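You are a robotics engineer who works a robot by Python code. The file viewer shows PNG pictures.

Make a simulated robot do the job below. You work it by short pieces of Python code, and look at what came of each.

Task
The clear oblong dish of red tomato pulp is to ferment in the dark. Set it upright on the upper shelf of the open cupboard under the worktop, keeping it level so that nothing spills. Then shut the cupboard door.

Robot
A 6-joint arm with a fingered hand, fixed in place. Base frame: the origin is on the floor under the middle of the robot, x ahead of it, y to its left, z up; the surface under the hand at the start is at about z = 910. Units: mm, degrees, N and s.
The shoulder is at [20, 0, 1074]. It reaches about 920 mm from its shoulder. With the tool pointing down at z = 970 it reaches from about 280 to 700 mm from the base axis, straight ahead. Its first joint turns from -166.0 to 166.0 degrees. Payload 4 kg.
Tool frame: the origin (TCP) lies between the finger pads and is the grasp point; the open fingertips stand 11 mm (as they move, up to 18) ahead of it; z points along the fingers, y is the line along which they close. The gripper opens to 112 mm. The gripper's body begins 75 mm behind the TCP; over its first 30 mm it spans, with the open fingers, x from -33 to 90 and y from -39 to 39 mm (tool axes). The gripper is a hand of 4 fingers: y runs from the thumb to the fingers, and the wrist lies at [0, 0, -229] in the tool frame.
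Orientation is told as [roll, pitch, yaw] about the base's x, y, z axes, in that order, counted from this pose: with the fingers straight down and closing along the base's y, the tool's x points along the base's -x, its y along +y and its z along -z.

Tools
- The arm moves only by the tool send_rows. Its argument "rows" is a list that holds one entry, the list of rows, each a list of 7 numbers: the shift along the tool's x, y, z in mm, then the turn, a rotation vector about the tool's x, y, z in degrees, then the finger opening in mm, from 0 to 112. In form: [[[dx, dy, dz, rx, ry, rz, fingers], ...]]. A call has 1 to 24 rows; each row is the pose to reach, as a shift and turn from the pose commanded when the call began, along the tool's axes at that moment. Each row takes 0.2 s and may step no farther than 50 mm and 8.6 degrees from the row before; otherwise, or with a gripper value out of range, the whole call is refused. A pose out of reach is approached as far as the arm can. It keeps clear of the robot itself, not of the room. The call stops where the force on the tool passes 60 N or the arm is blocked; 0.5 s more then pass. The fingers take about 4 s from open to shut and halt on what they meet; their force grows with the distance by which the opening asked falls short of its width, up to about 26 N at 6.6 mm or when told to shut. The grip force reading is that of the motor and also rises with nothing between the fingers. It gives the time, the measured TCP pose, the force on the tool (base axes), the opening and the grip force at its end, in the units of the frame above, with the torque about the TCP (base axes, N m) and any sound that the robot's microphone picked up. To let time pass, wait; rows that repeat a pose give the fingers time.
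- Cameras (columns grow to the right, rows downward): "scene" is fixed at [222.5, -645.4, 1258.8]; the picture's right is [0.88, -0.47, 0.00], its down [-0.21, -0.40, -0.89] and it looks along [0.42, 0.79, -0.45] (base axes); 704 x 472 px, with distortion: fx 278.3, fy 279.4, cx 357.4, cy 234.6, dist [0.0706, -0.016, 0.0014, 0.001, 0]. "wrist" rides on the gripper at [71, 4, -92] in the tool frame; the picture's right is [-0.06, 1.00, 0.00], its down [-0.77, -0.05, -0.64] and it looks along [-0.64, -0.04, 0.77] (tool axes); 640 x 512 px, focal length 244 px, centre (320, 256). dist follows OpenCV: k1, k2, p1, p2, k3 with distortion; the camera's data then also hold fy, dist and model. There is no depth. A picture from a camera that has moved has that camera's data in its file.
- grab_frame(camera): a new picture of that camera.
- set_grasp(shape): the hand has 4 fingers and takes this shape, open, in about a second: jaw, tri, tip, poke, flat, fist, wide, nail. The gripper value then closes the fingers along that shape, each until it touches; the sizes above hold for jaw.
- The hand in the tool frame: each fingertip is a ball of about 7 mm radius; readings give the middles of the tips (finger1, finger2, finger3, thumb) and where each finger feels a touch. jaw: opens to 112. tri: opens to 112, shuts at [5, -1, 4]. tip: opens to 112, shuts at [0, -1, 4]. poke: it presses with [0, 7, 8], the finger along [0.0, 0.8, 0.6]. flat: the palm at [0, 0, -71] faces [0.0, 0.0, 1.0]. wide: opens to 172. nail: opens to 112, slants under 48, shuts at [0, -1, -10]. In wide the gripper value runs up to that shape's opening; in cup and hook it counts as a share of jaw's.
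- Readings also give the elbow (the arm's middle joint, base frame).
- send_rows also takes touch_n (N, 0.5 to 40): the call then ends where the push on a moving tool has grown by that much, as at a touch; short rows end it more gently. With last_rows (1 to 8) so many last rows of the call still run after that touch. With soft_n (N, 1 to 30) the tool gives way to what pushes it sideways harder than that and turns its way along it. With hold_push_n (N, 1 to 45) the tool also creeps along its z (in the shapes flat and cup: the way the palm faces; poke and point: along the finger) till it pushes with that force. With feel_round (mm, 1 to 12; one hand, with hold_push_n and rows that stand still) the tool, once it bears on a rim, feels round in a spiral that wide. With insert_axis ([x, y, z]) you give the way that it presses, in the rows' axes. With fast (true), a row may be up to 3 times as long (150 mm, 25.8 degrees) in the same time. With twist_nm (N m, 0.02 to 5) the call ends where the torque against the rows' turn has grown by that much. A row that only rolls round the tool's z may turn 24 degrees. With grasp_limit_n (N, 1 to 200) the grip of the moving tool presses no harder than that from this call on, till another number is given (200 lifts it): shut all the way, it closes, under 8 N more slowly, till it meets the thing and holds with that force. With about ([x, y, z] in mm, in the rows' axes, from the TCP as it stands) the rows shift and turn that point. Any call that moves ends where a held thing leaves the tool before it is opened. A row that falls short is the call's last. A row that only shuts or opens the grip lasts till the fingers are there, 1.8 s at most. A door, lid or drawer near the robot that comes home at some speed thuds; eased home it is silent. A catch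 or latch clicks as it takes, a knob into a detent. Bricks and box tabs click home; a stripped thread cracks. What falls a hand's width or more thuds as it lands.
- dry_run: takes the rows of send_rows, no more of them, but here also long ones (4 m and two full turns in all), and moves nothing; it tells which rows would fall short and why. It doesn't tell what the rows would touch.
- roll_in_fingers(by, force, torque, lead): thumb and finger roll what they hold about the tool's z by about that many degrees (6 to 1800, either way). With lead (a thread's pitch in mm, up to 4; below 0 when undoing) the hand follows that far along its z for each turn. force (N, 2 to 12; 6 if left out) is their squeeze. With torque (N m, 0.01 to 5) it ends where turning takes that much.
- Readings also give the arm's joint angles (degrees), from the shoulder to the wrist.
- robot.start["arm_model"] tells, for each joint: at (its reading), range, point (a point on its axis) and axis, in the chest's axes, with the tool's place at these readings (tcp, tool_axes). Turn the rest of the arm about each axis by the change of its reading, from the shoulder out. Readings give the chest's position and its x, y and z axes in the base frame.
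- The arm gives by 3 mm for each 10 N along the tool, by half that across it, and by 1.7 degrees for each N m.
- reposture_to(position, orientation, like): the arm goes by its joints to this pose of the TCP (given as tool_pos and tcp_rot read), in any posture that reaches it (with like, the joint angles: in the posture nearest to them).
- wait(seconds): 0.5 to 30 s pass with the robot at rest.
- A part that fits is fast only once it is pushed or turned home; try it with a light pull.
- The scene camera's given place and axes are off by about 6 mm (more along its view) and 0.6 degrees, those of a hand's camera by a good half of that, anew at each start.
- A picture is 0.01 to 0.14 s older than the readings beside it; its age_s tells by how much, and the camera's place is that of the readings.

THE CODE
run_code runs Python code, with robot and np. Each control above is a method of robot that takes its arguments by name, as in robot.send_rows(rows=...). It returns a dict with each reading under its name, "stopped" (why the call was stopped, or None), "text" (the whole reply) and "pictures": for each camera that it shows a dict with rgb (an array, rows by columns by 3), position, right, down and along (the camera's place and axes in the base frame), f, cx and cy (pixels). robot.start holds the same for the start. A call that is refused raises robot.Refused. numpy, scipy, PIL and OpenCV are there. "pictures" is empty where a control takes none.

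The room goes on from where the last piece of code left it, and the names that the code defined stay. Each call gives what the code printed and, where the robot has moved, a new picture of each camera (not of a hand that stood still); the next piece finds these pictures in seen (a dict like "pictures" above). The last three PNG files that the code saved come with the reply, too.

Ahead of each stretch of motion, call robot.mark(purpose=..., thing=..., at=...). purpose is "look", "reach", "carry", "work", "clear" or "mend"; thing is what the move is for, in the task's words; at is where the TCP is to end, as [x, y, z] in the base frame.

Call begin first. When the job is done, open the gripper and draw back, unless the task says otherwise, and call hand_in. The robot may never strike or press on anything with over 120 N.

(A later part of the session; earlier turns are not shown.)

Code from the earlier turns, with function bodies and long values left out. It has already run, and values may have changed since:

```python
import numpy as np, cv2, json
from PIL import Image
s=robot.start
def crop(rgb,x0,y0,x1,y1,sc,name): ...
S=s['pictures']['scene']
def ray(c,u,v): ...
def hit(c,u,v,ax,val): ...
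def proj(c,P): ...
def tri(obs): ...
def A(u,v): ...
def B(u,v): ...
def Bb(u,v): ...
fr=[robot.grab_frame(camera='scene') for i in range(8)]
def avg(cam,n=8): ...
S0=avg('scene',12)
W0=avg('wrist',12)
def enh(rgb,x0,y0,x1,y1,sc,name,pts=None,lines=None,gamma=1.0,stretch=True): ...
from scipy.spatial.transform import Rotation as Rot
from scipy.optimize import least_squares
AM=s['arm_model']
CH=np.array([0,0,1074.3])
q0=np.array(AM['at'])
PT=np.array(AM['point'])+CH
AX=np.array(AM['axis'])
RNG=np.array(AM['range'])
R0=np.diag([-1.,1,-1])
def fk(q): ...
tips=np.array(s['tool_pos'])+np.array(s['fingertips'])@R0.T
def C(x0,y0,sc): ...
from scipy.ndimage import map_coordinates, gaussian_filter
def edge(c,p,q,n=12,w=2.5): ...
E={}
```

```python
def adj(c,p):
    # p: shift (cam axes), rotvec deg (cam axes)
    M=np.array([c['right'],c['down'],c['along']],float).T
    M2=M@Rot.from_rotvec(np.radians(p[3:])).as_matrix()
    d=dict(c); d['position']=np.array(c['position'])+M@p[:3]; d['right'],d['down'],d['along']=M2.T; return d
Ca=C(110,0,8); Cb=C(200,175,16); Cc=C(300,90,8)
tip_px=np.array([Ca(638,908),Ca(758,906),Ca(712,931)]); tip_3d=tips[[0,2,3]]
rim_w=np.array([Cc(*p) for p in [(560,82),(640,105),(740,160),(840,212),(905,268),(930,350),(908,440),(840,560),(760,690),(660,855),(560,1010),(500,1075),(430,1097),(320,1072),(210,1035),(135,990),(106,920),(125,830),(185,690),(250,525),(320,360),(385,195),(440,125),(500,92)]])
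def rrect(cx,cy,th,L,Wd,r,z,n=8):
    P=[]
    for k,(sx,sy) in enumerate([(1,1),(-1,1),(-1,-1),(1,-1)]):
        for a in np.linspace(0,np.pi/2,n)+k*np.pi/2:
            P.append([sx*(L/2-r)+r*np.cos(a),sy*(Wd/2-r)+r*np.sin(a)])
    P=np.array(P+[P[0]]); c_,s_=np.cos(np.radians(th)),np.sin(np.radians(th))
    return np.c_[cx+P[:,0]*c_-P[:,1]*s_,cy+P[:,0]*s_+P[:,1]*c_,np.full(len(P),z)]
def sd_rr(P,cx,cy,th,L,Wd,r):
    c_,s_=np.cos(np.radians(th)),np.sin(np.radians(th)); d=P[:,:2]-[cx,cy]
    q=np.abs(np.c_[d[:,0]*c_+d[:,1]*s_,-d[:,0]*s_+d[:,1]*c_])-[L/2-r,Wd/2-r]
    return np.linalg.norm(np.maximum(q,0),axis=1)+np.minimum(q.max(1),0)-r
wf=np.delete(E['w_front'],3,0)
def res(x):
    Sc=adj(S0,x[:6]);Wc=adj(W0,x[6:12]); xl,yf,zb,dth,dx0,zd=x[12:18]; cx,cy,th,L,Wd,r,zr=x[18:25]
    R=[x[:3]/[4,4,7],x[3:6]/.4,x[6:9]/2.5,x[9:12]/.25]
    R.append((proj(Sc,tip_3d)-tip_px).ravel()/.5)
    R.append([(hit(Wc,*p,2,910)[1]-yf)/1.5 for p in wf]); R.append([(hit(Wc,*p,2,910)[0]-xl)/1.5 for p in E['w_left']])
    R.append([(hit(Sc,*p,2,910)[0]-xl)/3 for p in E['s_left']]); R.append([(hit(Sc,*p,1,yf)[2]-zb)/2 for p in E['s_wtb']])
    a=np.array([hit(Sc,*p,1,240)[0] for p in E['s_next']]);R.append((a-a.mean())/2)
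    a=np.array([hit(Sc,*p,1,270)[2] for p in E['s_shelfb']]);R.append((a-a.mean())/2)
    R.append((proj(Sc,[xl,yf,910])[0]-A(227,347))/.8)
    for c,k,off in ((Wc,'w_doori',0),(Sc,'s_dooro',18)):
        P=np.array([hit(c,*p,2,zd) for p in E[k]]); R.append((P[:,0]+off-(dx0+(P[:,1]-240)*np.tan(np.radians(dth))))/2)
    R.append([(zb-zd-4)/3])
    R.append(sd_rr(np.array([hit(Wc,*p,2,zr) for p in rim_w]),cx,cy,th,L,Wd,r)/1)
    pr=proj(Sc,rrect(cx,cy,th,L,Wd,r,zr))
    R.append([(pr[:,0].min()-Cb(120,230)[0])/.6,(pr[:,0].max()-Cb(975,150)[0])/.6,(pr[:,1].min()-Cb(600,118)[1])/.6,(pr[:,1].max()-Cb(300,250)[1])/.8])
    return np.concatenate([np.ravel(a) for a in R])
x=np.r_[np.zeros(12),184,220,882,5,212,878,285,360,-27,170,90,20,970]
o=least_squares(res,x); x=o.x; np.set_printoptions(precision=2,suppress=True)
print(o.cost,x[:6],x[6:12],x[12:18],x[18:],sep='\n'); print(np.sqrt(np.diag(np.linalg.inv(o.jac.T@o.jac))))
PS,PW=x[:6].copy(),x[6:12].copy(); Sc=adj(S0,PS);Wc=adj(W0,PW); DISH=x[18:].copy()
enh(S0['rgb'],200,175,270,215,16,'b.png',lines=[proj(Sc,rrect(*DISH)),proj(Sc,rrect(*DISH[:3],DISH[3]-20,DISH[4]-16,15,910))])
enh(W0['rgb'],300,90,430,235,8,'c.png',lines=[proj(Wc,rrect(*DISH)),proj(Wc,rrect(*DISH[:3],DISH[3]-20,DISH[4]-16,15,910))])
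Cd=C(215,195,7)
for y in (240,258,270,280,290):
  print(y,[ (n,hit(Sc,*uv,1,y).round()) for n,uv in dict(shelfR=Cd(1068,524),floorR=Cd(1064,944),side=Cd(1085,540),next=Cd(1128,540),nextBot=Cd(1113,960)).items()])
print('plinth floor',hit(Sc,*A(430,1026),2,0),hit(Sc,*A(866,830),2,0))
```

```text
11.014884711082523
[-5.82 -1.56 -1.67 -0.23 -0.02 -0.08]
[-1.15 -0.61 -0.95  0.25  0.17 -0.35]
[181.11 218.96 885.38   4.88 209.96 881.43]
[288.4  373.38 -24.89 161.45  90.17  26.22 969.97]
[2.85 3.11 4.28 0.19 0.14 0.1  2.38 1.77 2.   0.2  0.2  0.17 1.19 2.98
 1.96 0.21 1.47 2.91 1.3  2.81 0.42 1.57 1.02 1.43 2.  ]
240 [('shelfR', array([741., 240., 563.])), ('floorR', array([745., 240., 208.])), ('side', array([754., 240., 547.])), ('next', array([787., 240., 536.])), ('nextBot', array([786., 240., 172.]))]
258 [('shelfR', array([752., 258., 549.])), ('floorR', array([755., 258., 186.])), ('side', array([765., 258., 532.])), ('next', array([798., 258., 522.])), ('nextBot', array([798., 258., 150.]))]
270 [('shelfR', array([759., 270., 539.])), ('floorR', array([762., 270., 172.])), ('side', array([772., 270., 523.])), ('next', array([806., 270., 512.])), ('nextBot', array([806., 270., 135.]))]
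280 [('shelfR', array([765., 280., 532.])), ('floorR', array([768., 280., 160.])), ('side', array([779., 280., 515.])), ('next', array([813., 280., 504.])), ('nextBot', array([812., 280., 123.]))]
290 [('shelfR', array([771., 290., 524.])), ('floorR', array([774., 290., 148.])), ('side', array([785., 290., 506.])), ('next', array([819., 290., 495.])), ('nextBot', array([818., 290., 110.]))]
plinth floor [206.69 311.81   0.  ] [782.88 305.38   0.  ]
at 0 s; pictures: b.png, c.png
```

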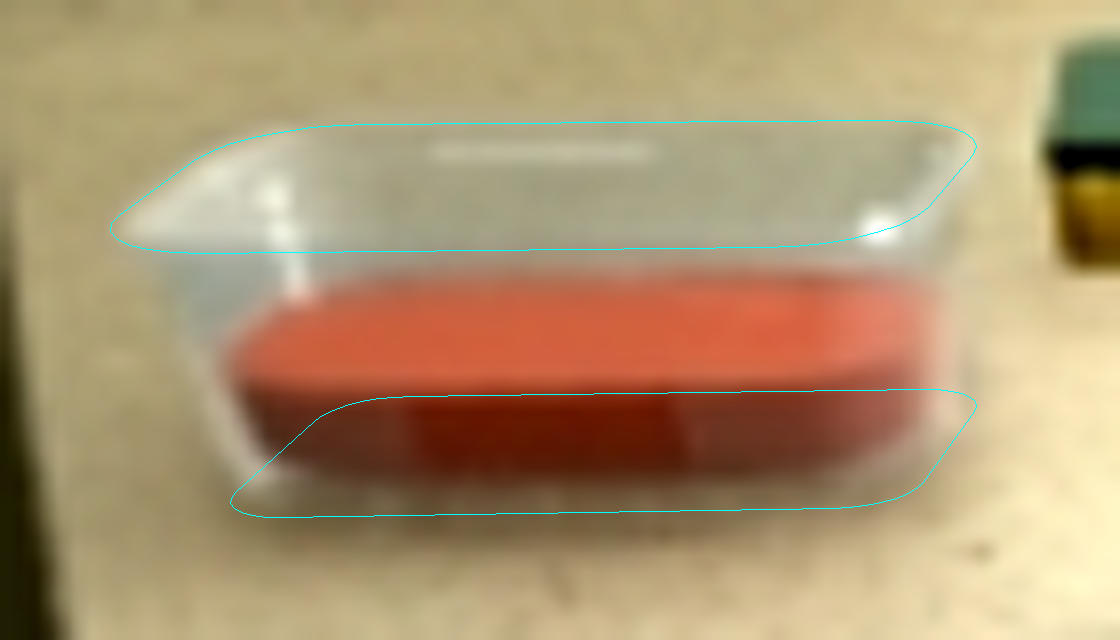

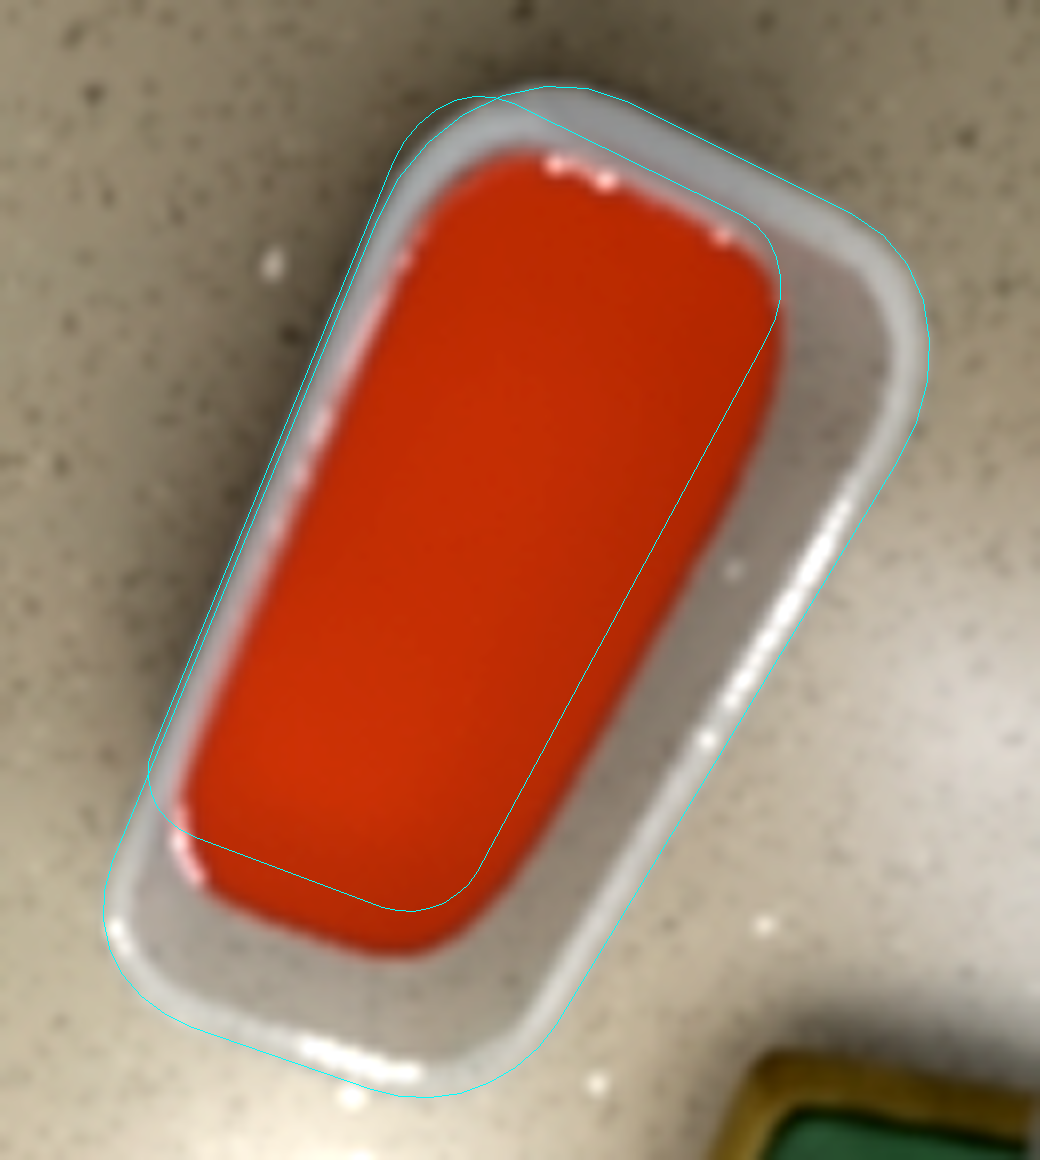

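```python
pl=np.array([hit(Sc,*Cd(*p),2,548) for p in [(180,592),(215,525),(300,485),(400,472),(485,490),(527,550),(495,612),(420,655),(320,680),(225,662)]])
oo=least_squares(lambda p:np.linalg.norm(pl[:,:2]-p[:2],axis=1)-p[2],[350,450,100]); print('plate',oo.x,oo.fun)
for n,p in dict(glassFront=(800,388),glassL=(748,375),glassR=(846,372),ramekin=(535,342),bowls=(270,432),backR=(760,232)).items(): print(n,hit(Sc,*Cd(*p),2,530))
# hand outline in tool frame (plane y=324)
for n,p in dict(box1=(720,506),box2=(785,506),box3=(807,611),box4=(742,612),cam1=(244,502),cam2=(280,468),cable=(290,438),palmR=(735,640),palmL=(515,618),ringL=(450,340),ringR=(668,400),blockL=(398,290),blockR=(660,300)).items():
    print(n,(hit(Sc,*Ca(*p),1,324.4)-s['tool_pos'])@R0)
def Rtool(head,tilt,roll=0):
    h=np.array([np.cos(np.radians(head)),np.sin(np.radians(head)),0]);t=np.radians(tilt)
    z=np.sin(t)*h+[0,0,-np.cos(t)]; xx=np.cos(t)*h+[0,0,np.sin(t)]
    return np.c_[xx,np.cross(z,xx),z]@Rot.from_euler('z',roll,degrees=True).as_matrix()
IDX=[0,1,3,4,5,6]
def Rz(a): a=np.radians(a);c,s_=np.cos(a),np.sin(a);return np.array([[c,-s_,0],[s_,c,0],[0,0,1]])
def Ry(a): a=np.radians(a);c,s_=np.cos(a),np.sin(a);return np.array([[c,0,s_],[0,1,0],[-s_,0,c]])
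RT0=fk(np.zeros(7))[1].round()
def fk2(q):
    R1=Rz(-q[0]);R2=R1@Ry(q[1]);sh=np.array([20,0,1074.3]);el=sh+R2@[37.2,0,388.5];R3=R2@Ry(q[3]);p5=el+R3@[-37.3,0,223.9]
    c,s_=np.cos(np.radians(q[4])),np.sin(np.radians(q[4]))
    R4=R3@np.array([[1,0,0],[0,c,-s_],[0,s_,c]]);p6=p5+R4@[0,0,77.5];R5=R4@Ry(q[5]);R6=R5@Rz(q[6])
    return p6+R5@[0,0,228.8],R6@RT0,(sh,el,p5,p6),(R2,R3,R4,R5)
print(fk2(q0)[:2], fk(np.array([10,20,0,30,40,50,60]))[0],fk2(np.array([10,20,0,30,40,50,60]))[0])
def ik(p,R,qi):
    def f(v):
        q=np.zeros(7);q[IDX]=v;pp,RR,_,_=fk2(q)
        return np.r_[pp-p,200*Rot.from_matrix(RR@R.T).as_rotvec()]
    o=least_squares(f,np.clip(np.array(qi,float)[IDX],RNG[IDX,0]+.01,RNG[IDX,1]-.01),bounds=(RNG[IDX,0],RNG[IDX,1]))
    q=np.zeros(7);q[IDX]=o.x;return q,np.linalg.norm(o.fun)
np.set_printoptions(precision=0,suppress=True,linewidth=200)
for tilt in (35,45,55):
    q,e=ik(np.array([288,373,945]),Rtool(155,tilt),q0);print('pick',tilt,q,round(e,1),*fk2(q)[2][1:])
    for head in (75,90,105,120):
      for X in (500,540):
        q,e=ik(np.array([X,385,565]),Rtool(head,tilt),[-20,100,0,40,-50,0,0]);print(tilt,head,X,q,round(e,1),*fk2(q)[2][1:])
```

```text
plate [340.43 430.51 106.74] [-6.69  4.36  3.94 -0.2  -3.09 -2.92  1.68  1.91  3.98 -2.97]
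glassFront [679.71 529.41 530.  ]
glassL [652.92 565.66 530.  ]
glassR [719.55 534.99 530.  ]
ramekin [527.37 691.09 530.  ]
bowls [325.93 650.83 530.  ]
backR [753.7  791.33 530.  ]
box1 [ -34.88    0.   -116.55]
box2 [ -53.99    0.   -117.63]
box3 [-53.45   0.   -88.27]
box4 [-33.91   0.   -87.21]
cam1 [  92.31    0.   -110.06]
cam2 [  80.67    0.   -119.31]
cable [  75.83    0.   -127.09]
palmR [-29.85   0.   -79.12]
palmL [ 31.07   0.   -82.88]
ringL [  27.59    0.   -154.96]
ringR [ -27.32    0.   -144.12]
blockL [  37.36    0.   -166.24]
blockR [ -31.88    0.   -169.93]
(array([ 233.58,  324.11, 1199.33]), array([[-1.,  0., -0.],
       [ 0.,  1., -0.],
       [ 0., -0., -1.]])) [ 546.34 -239.37 1575.51] [ 546.25 -239.37 1575.45]
pick 35 [-33.  44.   0.  98. -47.  48.   1.] 0.0 [ 269.  161. 1327.] [ 410.  252. 1174.] [ 407.  318. 1132.]
35 75 500 [-26.  93.   0.  69. -26.  -6.  44.] 0.0 [ 366.  171. 1020.] [461. 218. 819.] [466. 258. 752.]
35 75 540 [-24.  96.   0.  57. -26.   3.  46.] 0.0 [368. 158. 997.] [491. 214. 814.] [506. 258. 752.]
35 90 500 [-24.  96.   0.  59. -32.   8.  33.] 0.0 [371. 153. 997.] [490. 205. 812.] [500. 254. 752.]
35 90 540 [-22. 102.   0.  41. -34.  19.  39.] 0.0 [366. 138. 959.] [520. 199. 803.] [540. 254. 752.]
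35 105 500 [-22. 102.   0.  41. -39.  26.  28.] 0.0 [365. 138. 956.] [519. 199. 800.] [534. 258. 752.]
35 105 540 [-20. 111.   0.  18. -43.  36.  37.] 11.6 [349. 122. 903.] [535. 191. 793.] [558. 256. 757.]
35 120 500 [-21. 110.   0.  20. -47.  41.  27.] 13.2 [349. 128. 908.] [531. 200. 793.] [548. 267. 759.]
35 120 540 [-21. 109.   0.  19. -44.  40.  25.] 33.2 [352. 126. 911.] [538. 196. 802.] [560. 262. 768.]
pick 45 [-29.  50.   0.  93. -61.  49.   8.] 0.0 [ 303.  155. 1293.] [ 448.  234. 1137.] [ 435.  305. 1107.]
45 75 500 [-22.  96.   0.  69. -35. -13.  38.] 0.0 [373. 145. 995.] [460. 181. 788.] [458. 229. 727.]
45 75 540 [-21.  99.   0.  57. -35.  -5.  42.] 0.0 [373. 134. 974.] [490. 178. 785.] [498. 229. 727.]
45 90 500 [-19. 101.   0.  55. -42.   5.  31.] 0.0 [374. 124. 967.] [494. 166. 779.] [500. 223. 727.]
45 90 540 [-18. 108.   0.  33. -45.  16.  40.] 0.0 [362. 109. 920.] [523. 161. 770.] [540. 223. 727.]
45 105 500 [-17. 114.   0.  19. -54.  30.  38.] 2.1 [345. 102. 884.] [526. 159. 759.] [539. 228. 728.]
45 105 540 [-17. 113.   0.  18. -50.  29.  37.] 22.1 [349. 101. 890.] [533. 158. 771.] [552. 227. 739.]
45 120 500 [-18. 112.   0.  21. -55.  36.  29.] 28.0 [350. 109. 896.] [531. 168. 774.] [543. 239. 743.]
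45 120 540 [-18. 111.   0.  20. -51.  35.  27.] 47.7 [353. 107. 902.] [539. 166. 785.] [556. 235. 753.]
pick 55 [-26.  58.   0.  86. -76.  49.  17.] 0.0 [ 334.  151. 1250.] [ 481.  221. 1091.] [ 458.  294. 1076.]
55 75 500 [-19. 102.   0.  64. -46. -18.  32.] 0.0 [373. 119. 958.] [457. 147. 749.] [451. 204. 696.]
55 75 540 [-17. 105.   0.  51. -45. -10.  38.] 0.0 [369. 109. 937.] [487. 145. 747.] [491. 204. 696.]
55 90 500 [-16. 108.   0.  45. -52.   4.  31.] 0.0 [366.  96. 921.] [496. 133. 739.] [500. 198. 696.]
55 90 540 [-15. 118.   0.  16. -54.  15.  45.] 5.7 [336.  82. 860.] [517. 129. 732.] [533. 198. 700.]
55 105 500 [-15. 117.   0.  19. -60.  23.  38.] 15.9 [340.  84. 867.] [518. 131. 735.] [528. 203. 707.]
55 105 540 [-15. 115.   0.  18. -56.  22.  38.] 35.4 [345.  85. 875.] [527. 132. 749.] [541. 203. 720.]
55 120 500 [-16. 114.   0.  21. -61.  30.  30.] 44.5 [348.  92. 883.] [527. 142. 754.] [535. 214. 727.]
55 120 540 [-15. 113.   0.  20. -57.  29.  29.] 63.9 [352.  91. 890.] [536. 141. 767.] [548. 212. 738.]
at 0 s; pictures: none, as the robot has not moved
```

```python
enh(W0['rgb'],380,160,540,420,5,'a.png',gamma=0.55)
enh(W0['rgb'],130,210,270,420,5,'b.png',gamma=0.55)
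T0=np.array(s['tool_pos'])
def toolpt(c,T,R,u,v,ax,val):
    o,d=ray(c,u,v);o=(o-T)@R;d=d@R;return o+d*(val-o[ax])/d[ax]
np.set_printoptions(precision=1)
for n,uv,xv in [('f1 dip',(473,202),26),('f1 pip',(484,247),27),('th dip',(175,255),8),('th pip',(174,299),9)]:
    print(n,toolpt(Wc,T0,R0,*uv,0,xv))
for n,uv,yv in [('f1 dip',(627,856),62),('f1 pip',(602,777),55),('f1 mcp',(568,655),28),('th dip',(700,868),-62),('th pip',(676,770),-55),('th mcp',(648,643),-28)]:
    print(n,toolpt(Sc,T0,R0,*Ca(*uv),1,yv))
```

```text
f1 dip [ 26.   56.8 -12.2]
f1 pip [ 27.   46.4 -39.7]
th dip [  8.  -62.2 -12.8]
th pip [  9.  -50.  -38.5]
f1 dip [ 18.2  62.  -11.9]
f1 pip [ 19.3  55.  -37. ]
f1 mcp [ 19.4  28.  -73.5]
th dip [ -1.4 -62.  -14.5]
th pip [ -1.9 -55.  -42. ]
th mcp [ -3.7 -28.  -76.9]
at 0 s; pictures: a.png, b.png
```

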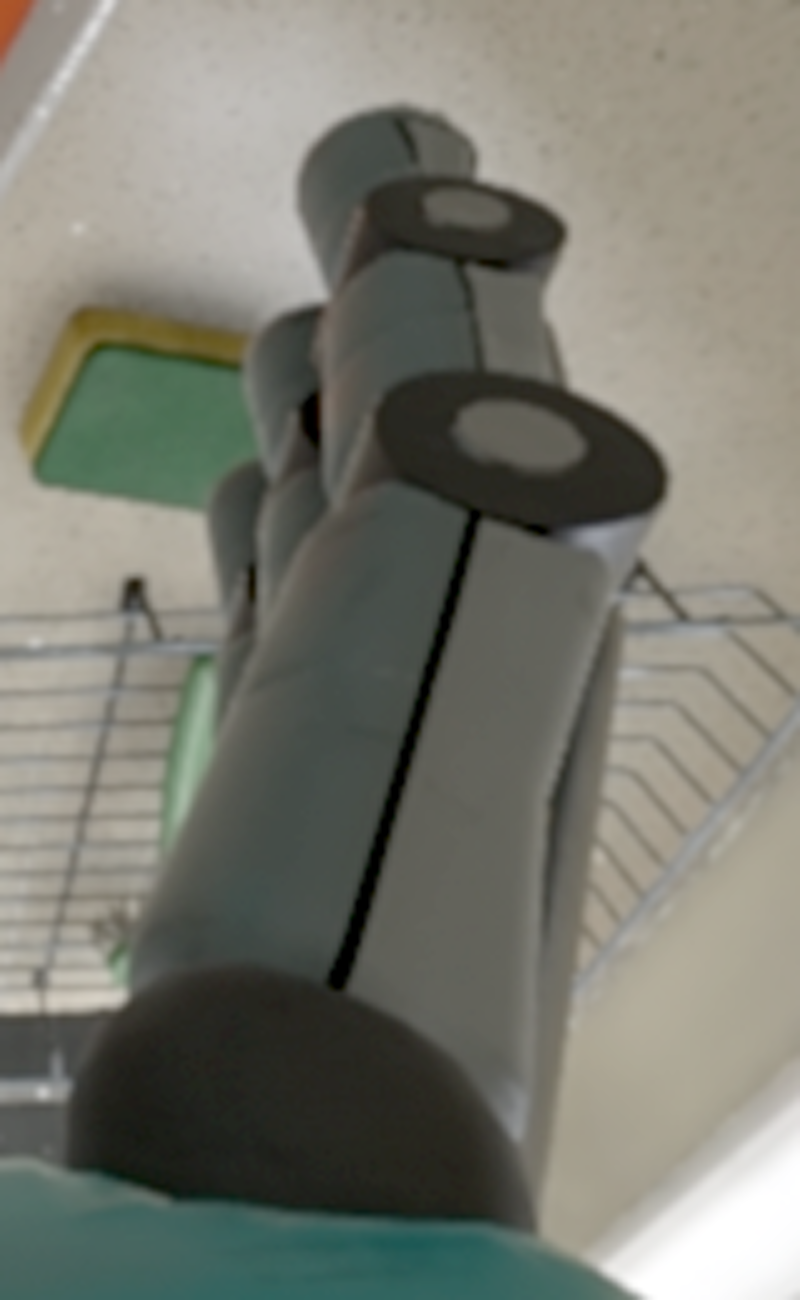

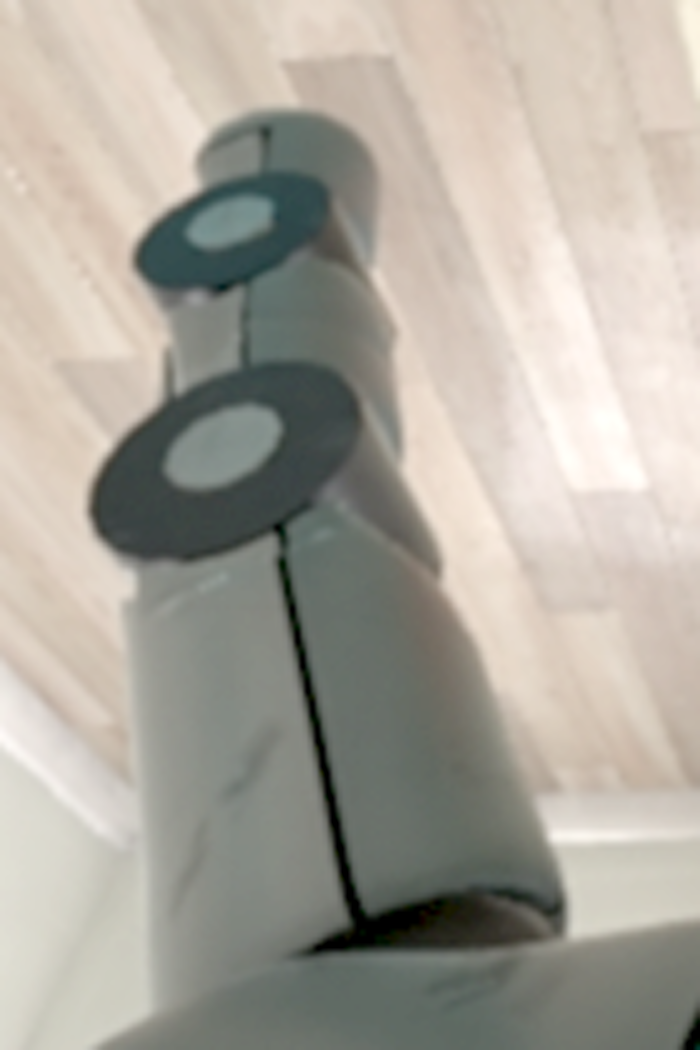

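```python
from scipy.spatial.transform import Slerp
CMD=[np.array(s['tool_pos'],float),R0.copy()]
def meas(r): return np.array(r['tool_pos'],float), Rot.from_euler('xyz',r['tcp_rot'],degrees=True).as_matrix()@R0
def mkrows(poses):
    p0,Rr=CMD
    return [[*map(float,(p-p0)@Rr),*map(float,Rot.from_matrix(Rr.T@R).as_rotvec(degrees=True)),float(g)] for p,R,g in poses]
def ease(t): return 0.5-0.5*np.cos(np.pi*t)
def line(p,R,g0,g1,n,start=None):
    p0,Rr=start or CMD; sl=Slerp([0,1],Rot.from_matrix([Rr,R]))
    return [(p0+(np.array(p)-p0)*ease(t),sl(ease(t)).as_matrix(),g0+(g1-g0)*t) for t in np.arange(1,n+1)/n]
LAST=[s]
def go(poses,**kw):
    r=robot.send_rows(rows=[mkrows(poses)],**kw); LAST[0]=r; print(r['text'])
    if r['stopped'] is None: CMD[0],CMD[1]=np.array(poses[-1][0],float),poses[-1][1]
    else: CMD[0],CMD[1]=meas(r)
    p,R=meas(r); print('err',p-poses[-1][0],Rot.from_matrix(R@poses[-1][1].T).as_rotvec(degrees=True))
    return r
TILT=43; HEAD=180+DISH[2]
Rg=Rtool(HEAD,TILT); hv=np.array([np.cos(np.radians(HEAD)),np.sin(np.radians(HEAD)),0])
Pg=np.array([DISH[0],DISH[1],955])-8*hv
Ppre=Pg+[0,0,70]-25*hv
poses=line(Ppre,Rg,172,145,12)
q=q0
for p,R,g in poses: q,e=ik(p,R,q); print(p,q,round(e,1))
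print(robot.dry_run(rows=[[r[:6]+[110] for r in mkrows(poses)]])['text'])
robot.mark(purpose='reach',thing='clear oblong dish of tomato pulp',at=[float(v) for v in Pg])
r=robot.set_grasp(shape='wide'); print(r['text'])
r=go(poses)
```

```text
[ 234.1  325.  1196. ] [-55.6   7.6   0.   95.1  -3.2  77.6 -30.9] 0.0
[ 238.3  326.8 1187.3] [-52.4   8.9   0.   95.1 -11.7  76.9 -24.6] 0.0
[ 245.2  329.5 1173.5] [-48.   11.4   0.   94.8 -23.2  75.6 -16.1] 0.0
[ 254.   333.2 1155.5] [-43.4  15.1   0.   94.1 -34.8  73.6  -7.4] 0.0
[ 264.4  337.4 1134.5] [-39.1  19.8   0.   92.9 -45.2  71.2   0.5] 0.0
[ 275.5  341.9 1112. ] [-35.4  25.    0.   91.3 -53.9  68.4   7.3] 0.0
[ 286.6  346.5 1089.5] [-32.3  30.5   0.   89.3 -61.2  65.6  13. ] 0.0
[ 296.9  350.7 1068.5] [-29.8  35.8   0.   87.  -67.2  63.   18. ] 0.0
[ 305.8  354.4 1050.5] [-27.8  40.5   0.   84.6 -72.1  60.8  22.1] 0.0
[ 312.6  357.1 1036.7] [-26.5  44.3   0.   82.3 -75.7  59.1  25.4] 0.0
[ 316.9  358.9 1028. ] [-25.7  46.7   0.   80.8 -78.   58.   27.5] 0.0
[ 318.3  359.5 1025. ] [-25.5  47.5   0.   80.2 -78.8  57.6  28.3] 0.0
every row is in reach
fingertips at the last pose, as now bent (base frame): [[330.0, 423.0, 1035.0], [342.0, 417.0, 1022.0], [355.0, 411.0, 1009.0], [290.0, 302.0, 1023.0]]
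t: 0.9
tool_pos: [232.5, 324.4, 1199.0]
tcp_rot: [0.0, 0.0, 0.0]
contact_force: [0.7, 0.7, 0.3]
torque: [-0.02, 0.02, -0.01]
opening: 171.2
gripper_force: 0.0
shape: wide
fingertips: [[19.8, 90.5, -14.4], [0.3, 89.8, -14.1], [-18.4, 90.0, -13.4], [-0.1, -92.7, -18.8]]
joint angles: [-56.6, 7.2, 0.0, 94.9, -0.1, 77.9, -33.3]
elbow: [66.7, 69.9, 1454.5]
chest position: [0.1, 0.0, 1074.6]
chest axes: [[1.0, 0.0, 0.0], [0.0, 1.0, 0.0], [0.0, 0.0, 1.0]]
t: 3.8
tool_pos: [320.2, 359.6, 1024.8]
tcp_rot: [0.0, 43.2, -25.1]
contact_force: [0.3, 0.7, -0.3]
torque: [0.01, 0.02, 0.01]
opening: 145.5
gripper_force: 0.0
shape: wide
fingertips: [[19.0, 77.8, -6.4], [0.2, 77.6, -6.0], [-18.7, 77.3, -5.4], [-0.2, -81.2, -7.8]]
joint angles: [-25.3, 47.6, 0.0, 80.3, -79.0, 57.5, 28.3]
elbow: [303.6, 132.6, 1310.2]
joints allow a turn about the tool's z of: [140.0, -200.0]
chest position: [0.1, 0.0, 1074.6]
chest axes: [[1.0, 0.0, 0.0], [0.0, 1.0, 0.0], [0.0, 0.0, 1.0]]
err [ 1.9  0.1 -0.2] [ 0.1  0.2 -0.2]
at 4 s; pictures: scene, wrist
```

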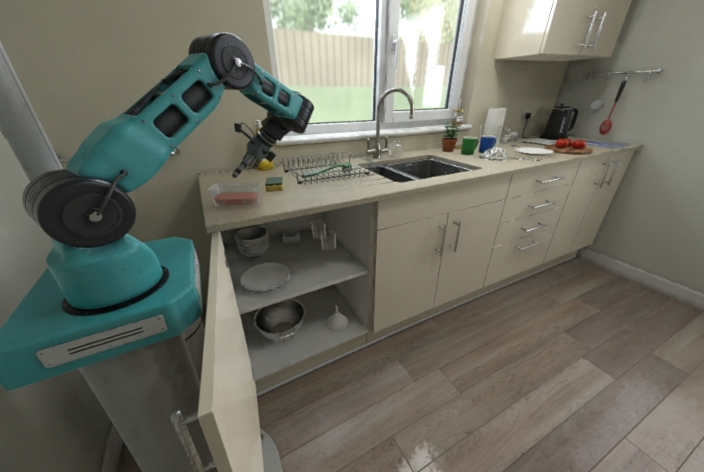

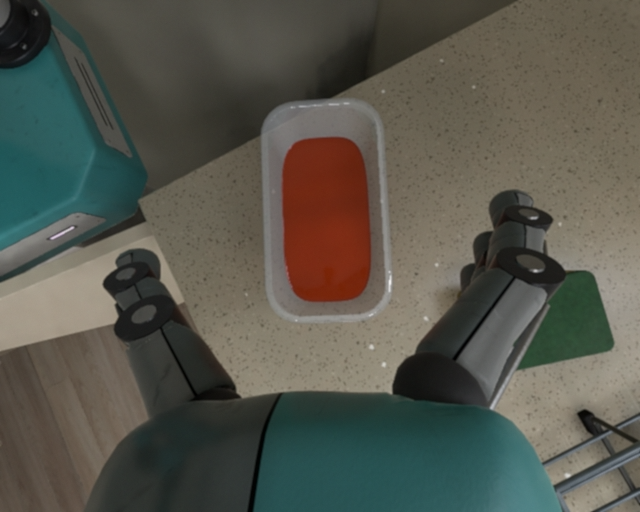

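```python
S1=avg('scene',10); W1=avg('wrist',6); r1=r
q1=np.array(r['joint angles']); P,R_,J,Rs=fk2(q1); print(P,J)
W1c=adj(W1,PW)
enh(W1['rgb'],230,70,430,350,4,'a.png',lines=[proj(W1c,rrect(*DISH))])
lat=Rs[1][:,1]
L=[proj(Sc,[J[1]-70*lat,J[1]+70*lat]),proj(Sc,[J[0]-90*lat,J[0]+90*lat]),proj(Sc,[J[0],J[1],J[2],J[3],P]),proj(Sc,[J[2]-50*Rs[1][:,0],J[2]+50*Rs[1][:,0]])]
enh(S1['rgb'],170,20,330,190,7,'b.png',lines=L,gamma=0.6)
print('corner',hit(W1c,139,201,2,910))
print('sponge',[hit(W1c,*p,2,940) for p in [(592,271),(614,349),(520,368)]])
```

```text
[ 318.5  358.7 1024.9] (array([  20. ,    0. , 1074.3]), array([ 302.1,  133.3, 1308.8]), array([ 482.5,  218.6, 1200.7]), array([ 460.5,  292.4, 1191.6]))
corner [180.9 219.5 910. ]
sponge [array([424.1, 539.2, 940. ]), array([483.1, 522.6, 940. ]), array([464.2, 452.5, 940. ])]
at 4 s; pictures: a.png, b.png
```

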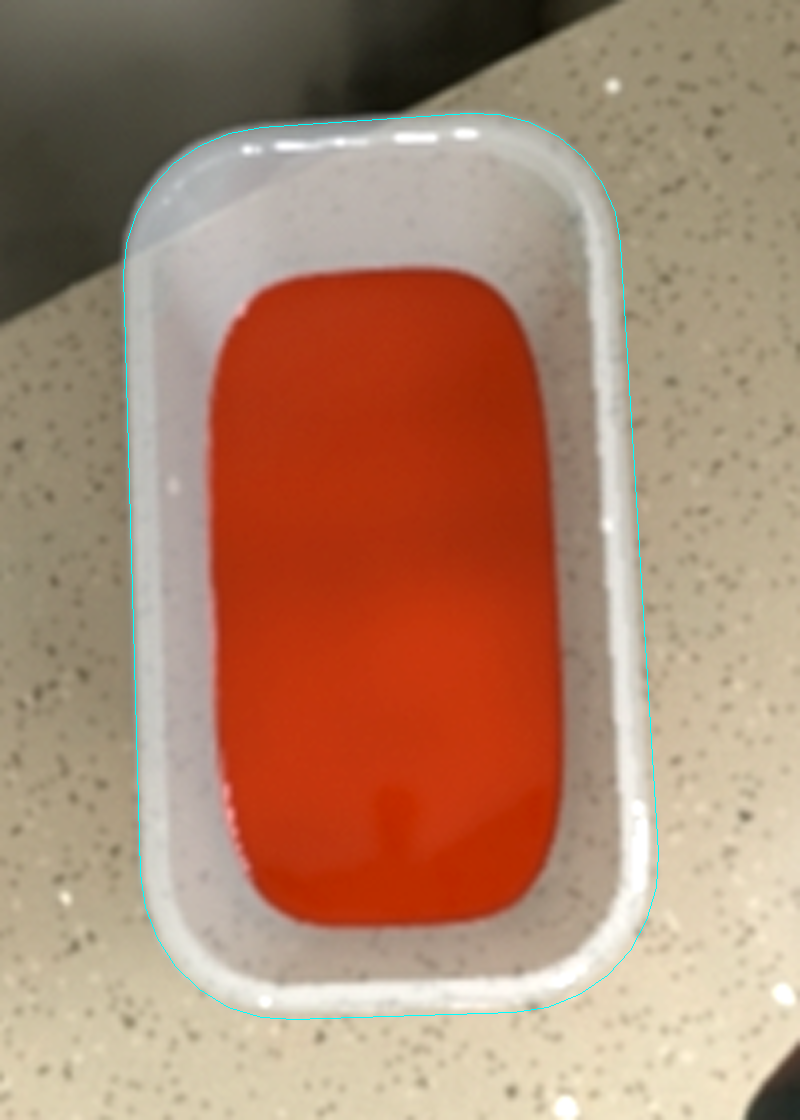

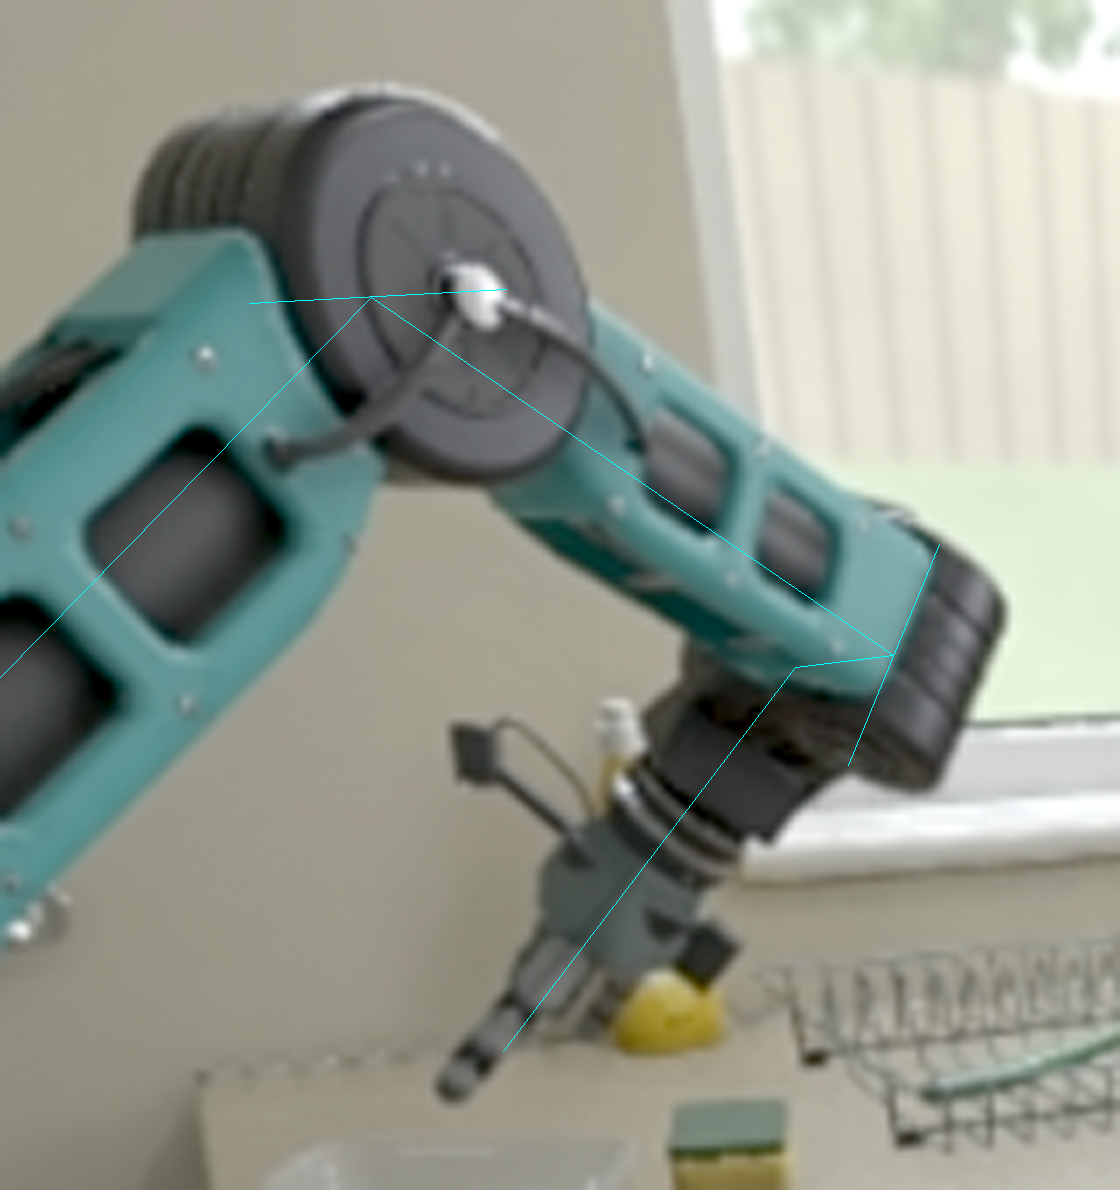

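```python
def cyl(c,a,r,h,n=20,m=5):
    u=np.cross(a,[.3,.5,.8]);u/=np.linalg.norm(u);v=np.cross(a,u);t=np.linspace(0,2*np.pi,n,endpoint=False)
    return np.concatenate([c+k*a+r*(np.cos(t)[:,None]*u+np.sin(t)[:,None]*v) for k in np.linspace(-h,h,m)])
def beam(p,q,lat,w,h,n=30):
    d=(q-p)/np.linalg.norm(q-p);u=np.cross(d,lat);t=np.linspace(0,1,n)[:,None]
    return np.concatenate([p+t*(q-p)+a*w*lat+b*h*u for a,b in [(1,1),(1,-1),(-1,1),(-1,-1),(1,0),(-1,0),(0,1),(0,-1)]])
def boxpts(lo,hi,n=3): return np.array(np.meshgrid(*[np.linspace(a,b,n) for a,b in zip(lo,hi)])).reshape(3,-1).T
HAND=np.concatenate([boxpts([-33,-39,-140],[33,39,-75]),boxpts([60,-20,-128],[93,25,-88]),boxpts([-56,-20,-119],[-33,20,-86]),cyl(np.array([0,0,-185.]),np.array([0,0,1.]),45,28)])
def armpts(q):
    P,R_,(sh,el,p5,p6),(R2,R3,R4,R5)=fk2(q);lat=R2[:,1]
    return dict(upper=beam(sh,el,lat,58,68),elbow=cyl(el,lat,65,68),fore=beam(el,p5,lat,42,50),j5=cyl(p5,R3[:,0],45,52),j6=cyl(p6,R4[:,1],45,52),hand=P+HAND@R_.T)
def sdbox(P,lo,hi):
    d=np.maximum(np.array(lo)-P,P-np.array(hi));return np.linalg.norm(np.maximum(d,0),axis=1)+np.minimum(d.max(1),0)
def sddoor(P,ang=95):
    Q=(P-[201,240,0])@Rz(-ang);return sdbox(Q,[0,-10,160],[600,10,882])
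OBS=dict(top=lambda P:sdbox(P,[181,219,884],[3000,860,910]),rail=lambda P:sdbox(P,[190,257,860],[790,860,884]),shelf=lambda P:sdbox(P,[200,275,510],[770,800,532]),right=lambda P:sdbox(P,[766,238,0],[1500,860,884]),left=lambda P:sdbox(P,[188,255,0],[210,860,884]),door=sddoor,base=lambda P:sdbox(P,[-200,-170,0],[165,170,912]),
  plate=lambda P:np.maximum(np.linalg.norm(P[:,:2]-[340,430],axis=1)-108,P[:,2]-556))
def clear(q,extra=None,obs=None,k=4):
    ap=armpts(q)
    if extra is not None: ap['dish']=extra
    out=sorted((round(float(f(P).min())),a,b) for a,P in ap.items() for b,f in (obs or OBS).items())
    return out[:k]
ap=armpts(q1)
def hull(P): h=cv2.convexHull(P.astype(np.float32))[:,0];return np.r_[h,h[:1]]
enh(S1['rgb'],0,20,330,260,4,'b.png',lines=[hull(proj(Sc,P)) for P in ap.values()],gamma=0.6)
for tilt in (38,43,48):
  for head in (75,85,95):
    for X in (515,540):
        q,e=ik(np.array([X,368,575]),Rtool(head,tilt),[-20,100,0,40,-50,0,0]);print(tilt,head,X,q.round(),round(e,1),clear(q))
```

```text
38 75 515 [-23.  92.   0.  70. -29.  -6.  41.] 0.0 [(-12, 'fore', 'top'), (11, 'j5', 'top'), (15, 'j5', 'rail'), (16, 'fore', 'rail')]
38 75 540 [-22.  94.   0.  62. -30.  -1.  43.] 0.0 [(-9, 'fore', 'top'), (12, 'j5', 'top'), (18, 'j5', 'rail'), (19, 'fore', 'rail')]
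38 85 515 [-21.  95.   0.  62. -34.   4.  34.] 0.0 [(-3, 'fore', 'top'), (16, 'j5', 'top'), (27, 'j5', 'rail'), (28, 'fore', 'rail')]
38 85 540 [-20.  97.   0.  53. -35.  10.  37.] 0.0 [(2, 'fore', 'top'), (18, 'j5', 'top'), (26, 'elbow', 'top'), (30, 'j5', 'rail')]
38 95 515 [-19.  98.   0.  52. -38.  15.  29.] 0.0 [(6, 'fore', 'top'), (22, 'j5', 'top'), (25, 'elbow', 'top'), (34, 'j5', 'rail')]
38 95 540 [-18. 103.   0.  39. -40.  22.  35.] 0.0 [(15, 'fore', 'top'), (24, 'elbow', 'top'), (29, 'j5', 'top'), (33, 'upper', 'base')]
43 75 515 [-21.  94.   0.  69. -34. -10.  38.] 0.0 [(4, 'fore', 'top'), (32, 'j5', 'top'), (37, 'fore', 'rail'), (38, 'elbow', 'top')]
43 75 540 [-20.  96.   0.  62. -34.  -5.  40.] 0.0 [(8, 'fore', 'top'), (32, 'elbow', 'top'), (32, 'j5', 'top'), (41, 'fore', 'rail')]
43 85 515 [-19.  97.   0.  61. -39.   2.  32.] 0.0 [(18, 'fore', 'top'), (33, 'elbow', 'top'), (40, 'j5', 'top'), (50, 'fore', 'rail')]
43 85 540 [-18. 100.   0.  51. -39.   7.  36.] 0.0 [(24, 'fore', 'top'), (31, 'elbow', 'top'), (43, 'j5', 'top'), (44, 'upper', 'base')]
43 95 515 [-17. 101.   0.  49. -43.  14.  30.] 0.0 [(29, 'fore', 'top'), (31, 'elbow', 'top'), (41, 'upper', 'base'), (48, 'j5', 'top')]
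43 95 540 [-16. 107.   0.  32. -46.  22.  37.] 0.0 [(19, 'upper', 'base'), (33, 'upper', 'door'), (36, 'elbow', 'top'), (40, 'fore', 'top')]
48 75 515 [-19.  97.   0.  68. -39. -13.  35.] 0.0 [(24, 'fore', 'top'), (33, 'elbow', 'top'), (49, 'upper', 'top'), (54, 'upper', 'base')]
48 75 540 [-18.  99.   0.  60. -39.  -8.  38.] 0.0 [(28, 'fore', 'top'), (32, 'elbow', 'top'), (48, 'upper', 'base'), (53, 'upper', 'top')]
48 85 515 [-17. 100.   0.  58. -44.  -0.  30.] 0.0 [(37, 'elbow', 'top'), (38, 'fore', 'top'), (45, 'upper', 'base'), (59, 'hand', 'shelf')]
48 85 540 [-16. 103.   0.  48. -44.   6.  35.] 0.0 [(35, 'upper', 'base'), (40, 'elbow', 'top'), (44, 'fore', 'top'), (52, 'upper', 'door')]
48 95 515 [-15. 104.   0.  44. -49.  14.  31.] 0.0 [(28, 'upper', 'base'), (42, 'elbow', 'top'), (44, 'upper', 'door'), (51, 'fore', 'top')]
48 95 540 [-14. 114.   0.  18. -54.  25.  43.] 1.5 [(-3, 'upper', 'base'), (1, 'upper', 'door'), (54, 'elbow', 'top'), (60, 'hand', 'shelf')]
at 4 s; pictures: b.png
```

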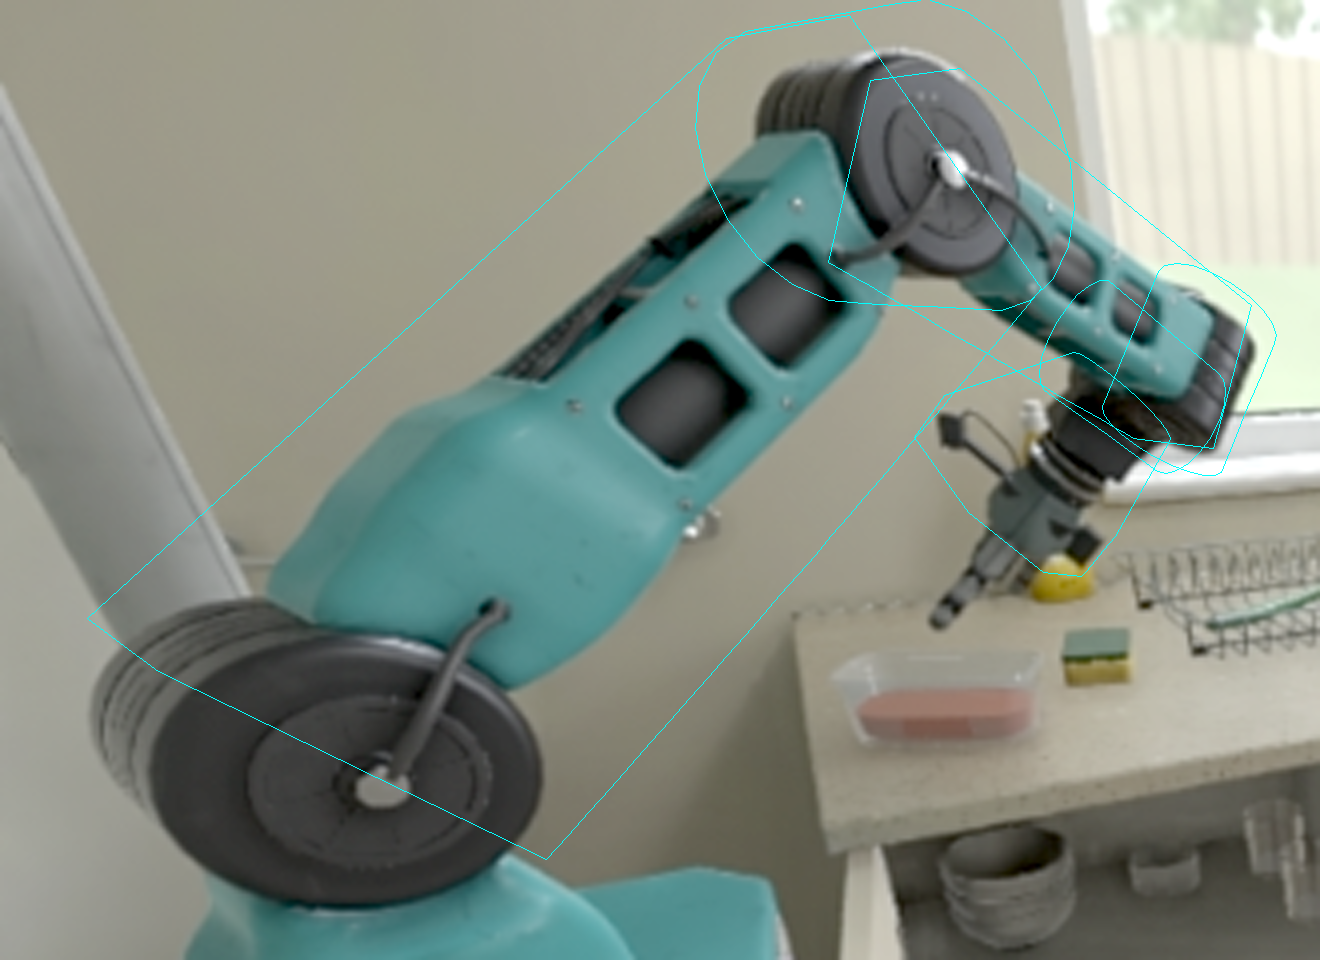

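```python
Pg=np.array([DISH[0],DISH[1],955])+2*Rg[:,1]-[1.5,0,0]
robot.mark(purpose='reach',thing='clear oblong dish of tomato pulp',at=[float(v) for v in Pg])
r=go(line(Pg,Rg,145,132,7))
if r['stopped'] is None and np.linalg.norm(r['contact_force'])<3:
    r=go([(Pg,Rg,70)],grasp_limit_n=18)
```

```text
t: 5.7
tool_pos: [290.1, 375.4, 954.8]
tcp_rot: [0.1, 43.0, -24.9]
contact_force: [0.5, 0.4, 0.6]
torque: [0.02, -0.01, 0.04]
opening: 133.5
gripper_force: 0.1
shape: wide
fingertips: [[18.5, 72.5, -1.6], [0.2, 72.3, -1.3], [-19.4, 73.2, -1.4], [0.6, -73.6, -3.4]]
touch: [-, -, [-23.2, 46.6, -43.1], -]
joint angles: [-29.4, 48.6, 0.0, 92.6, -60.1, 50.1, 8.7]
elbow: [295.4, 154.2, 1304.5]
joints allow a turn about the tool's z of: [160.0, -180.0]
chest position: [0.1, 0.0, 1074.6]
chest axes: [[1.0, 0.0, 0.0], [0.0, 1.0, 0.0], [0.0, 0.0, 1.0]]
err [ 2.4  0.2 -0.2] [ 0.1 -0.  -0.1]
t: 7.8
tool_pos: [288.1, 374.4, 955.5]
tcp_rot: [0.2, 43.0, -24.9]
contact_force: [-0.9, -2.1, 0.3]
mean force: [0.15, 0.01, 0.24]
torque: [0.07, -0.15, -0.03]
opening: 92.5
gripper_force: 18.0
shape: wide
fingertips: [[19.3, 50.7, 4.8], [0.3, 49.8, 5.2], [-18.8, 65.3, 0.9], [0.2, -43.9, 4.0]]
touch: [[19.4, 46.8, 5.0], [-1.3, 47.1, -22.1], [-23.1, 48.0, -42.1], [-0.5, -42.8, -16.0]]
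joint angles: [-29.4, 48.4, 0.0, 93.0, -59.8, 50.0, 8.3]
elbow: [294.2, 155.4, 1302.7]
joints allow a turn about the tool's z of: [160.0, -180.0]
chest position: [0.1, 0.0, 1074.6]
chest axes: [[1.0, 0.0, 0.0], [0.0, 1.0, 0.0], [0.0, 0.0, 1.0]]
err [ 0.4 -0.8  0.5] [ 0.1 -0.1 -0.1]
at 8 s; pictures: scene, wrist
```

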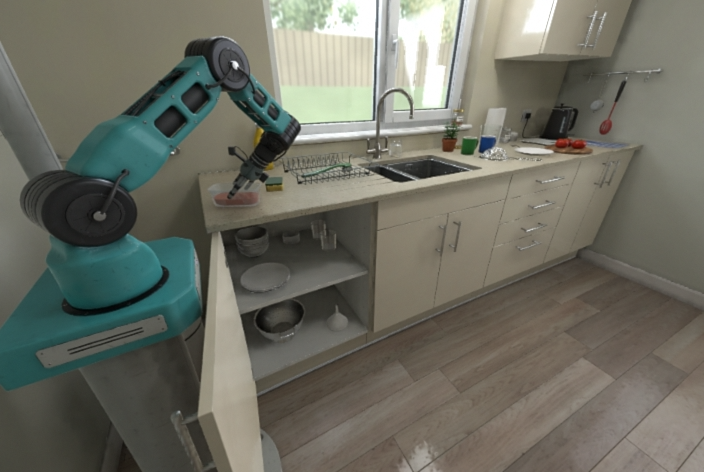

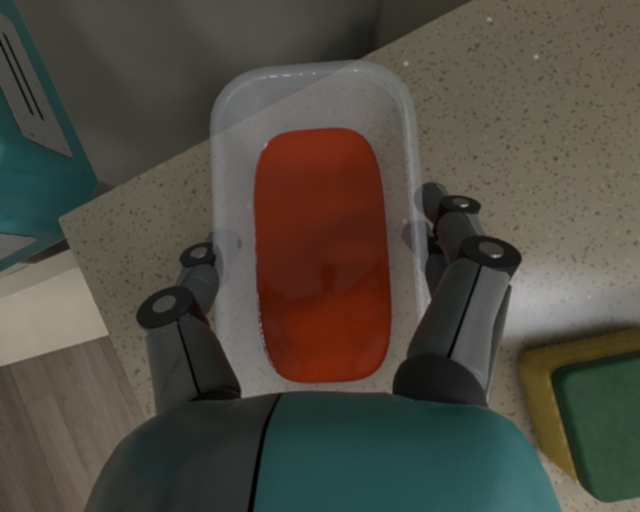

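```python
rg=r
RIM=rrect(0,0,0,*DISH[3:6],0,n=6)
def densify(P,step=6):
    o=[]
    for a,b in zip(P[:-1],P[1:]):
        n=max(1,int(np.linalg.norm(b-a)/step)); o+= [a+(b-a)*k/n for k in range(n)]
    return np.array(o+[P[0]])
RIM=densify(RIM)
def rimw(d): return RIM@Rot.from_euler('xyz',d[3:],degrees=True).as_matrix().T+d[:3]
W2=avg('wrist',6); W2c=adj(W2,PW)
D0=np.array([DISH[0],DISH[1],970,0,0,HEAD])
enh(W2['rgb'],160,30,480,410,3,'a.png',lines=[proj(W2c,rimw(D0))])
S2=avg('scene',8)
enh(S2['rgb'],195,150,295,220,12,'b.png',lines=[proj(Sc,rimw(D0))])
Tp,Tr=meas(r)
print([ (Tp+Tr@np.array(t)).round(1) for t in r['touch']])
```

```text
[array([292. , 424.2, 965.2]), array([322.5, 410.3, 970.9]), array([349.7, 398.6, 970.7]), array([280.2, 330.8, 966.8])]
at 8 s; pictures: a.png, b.png
```

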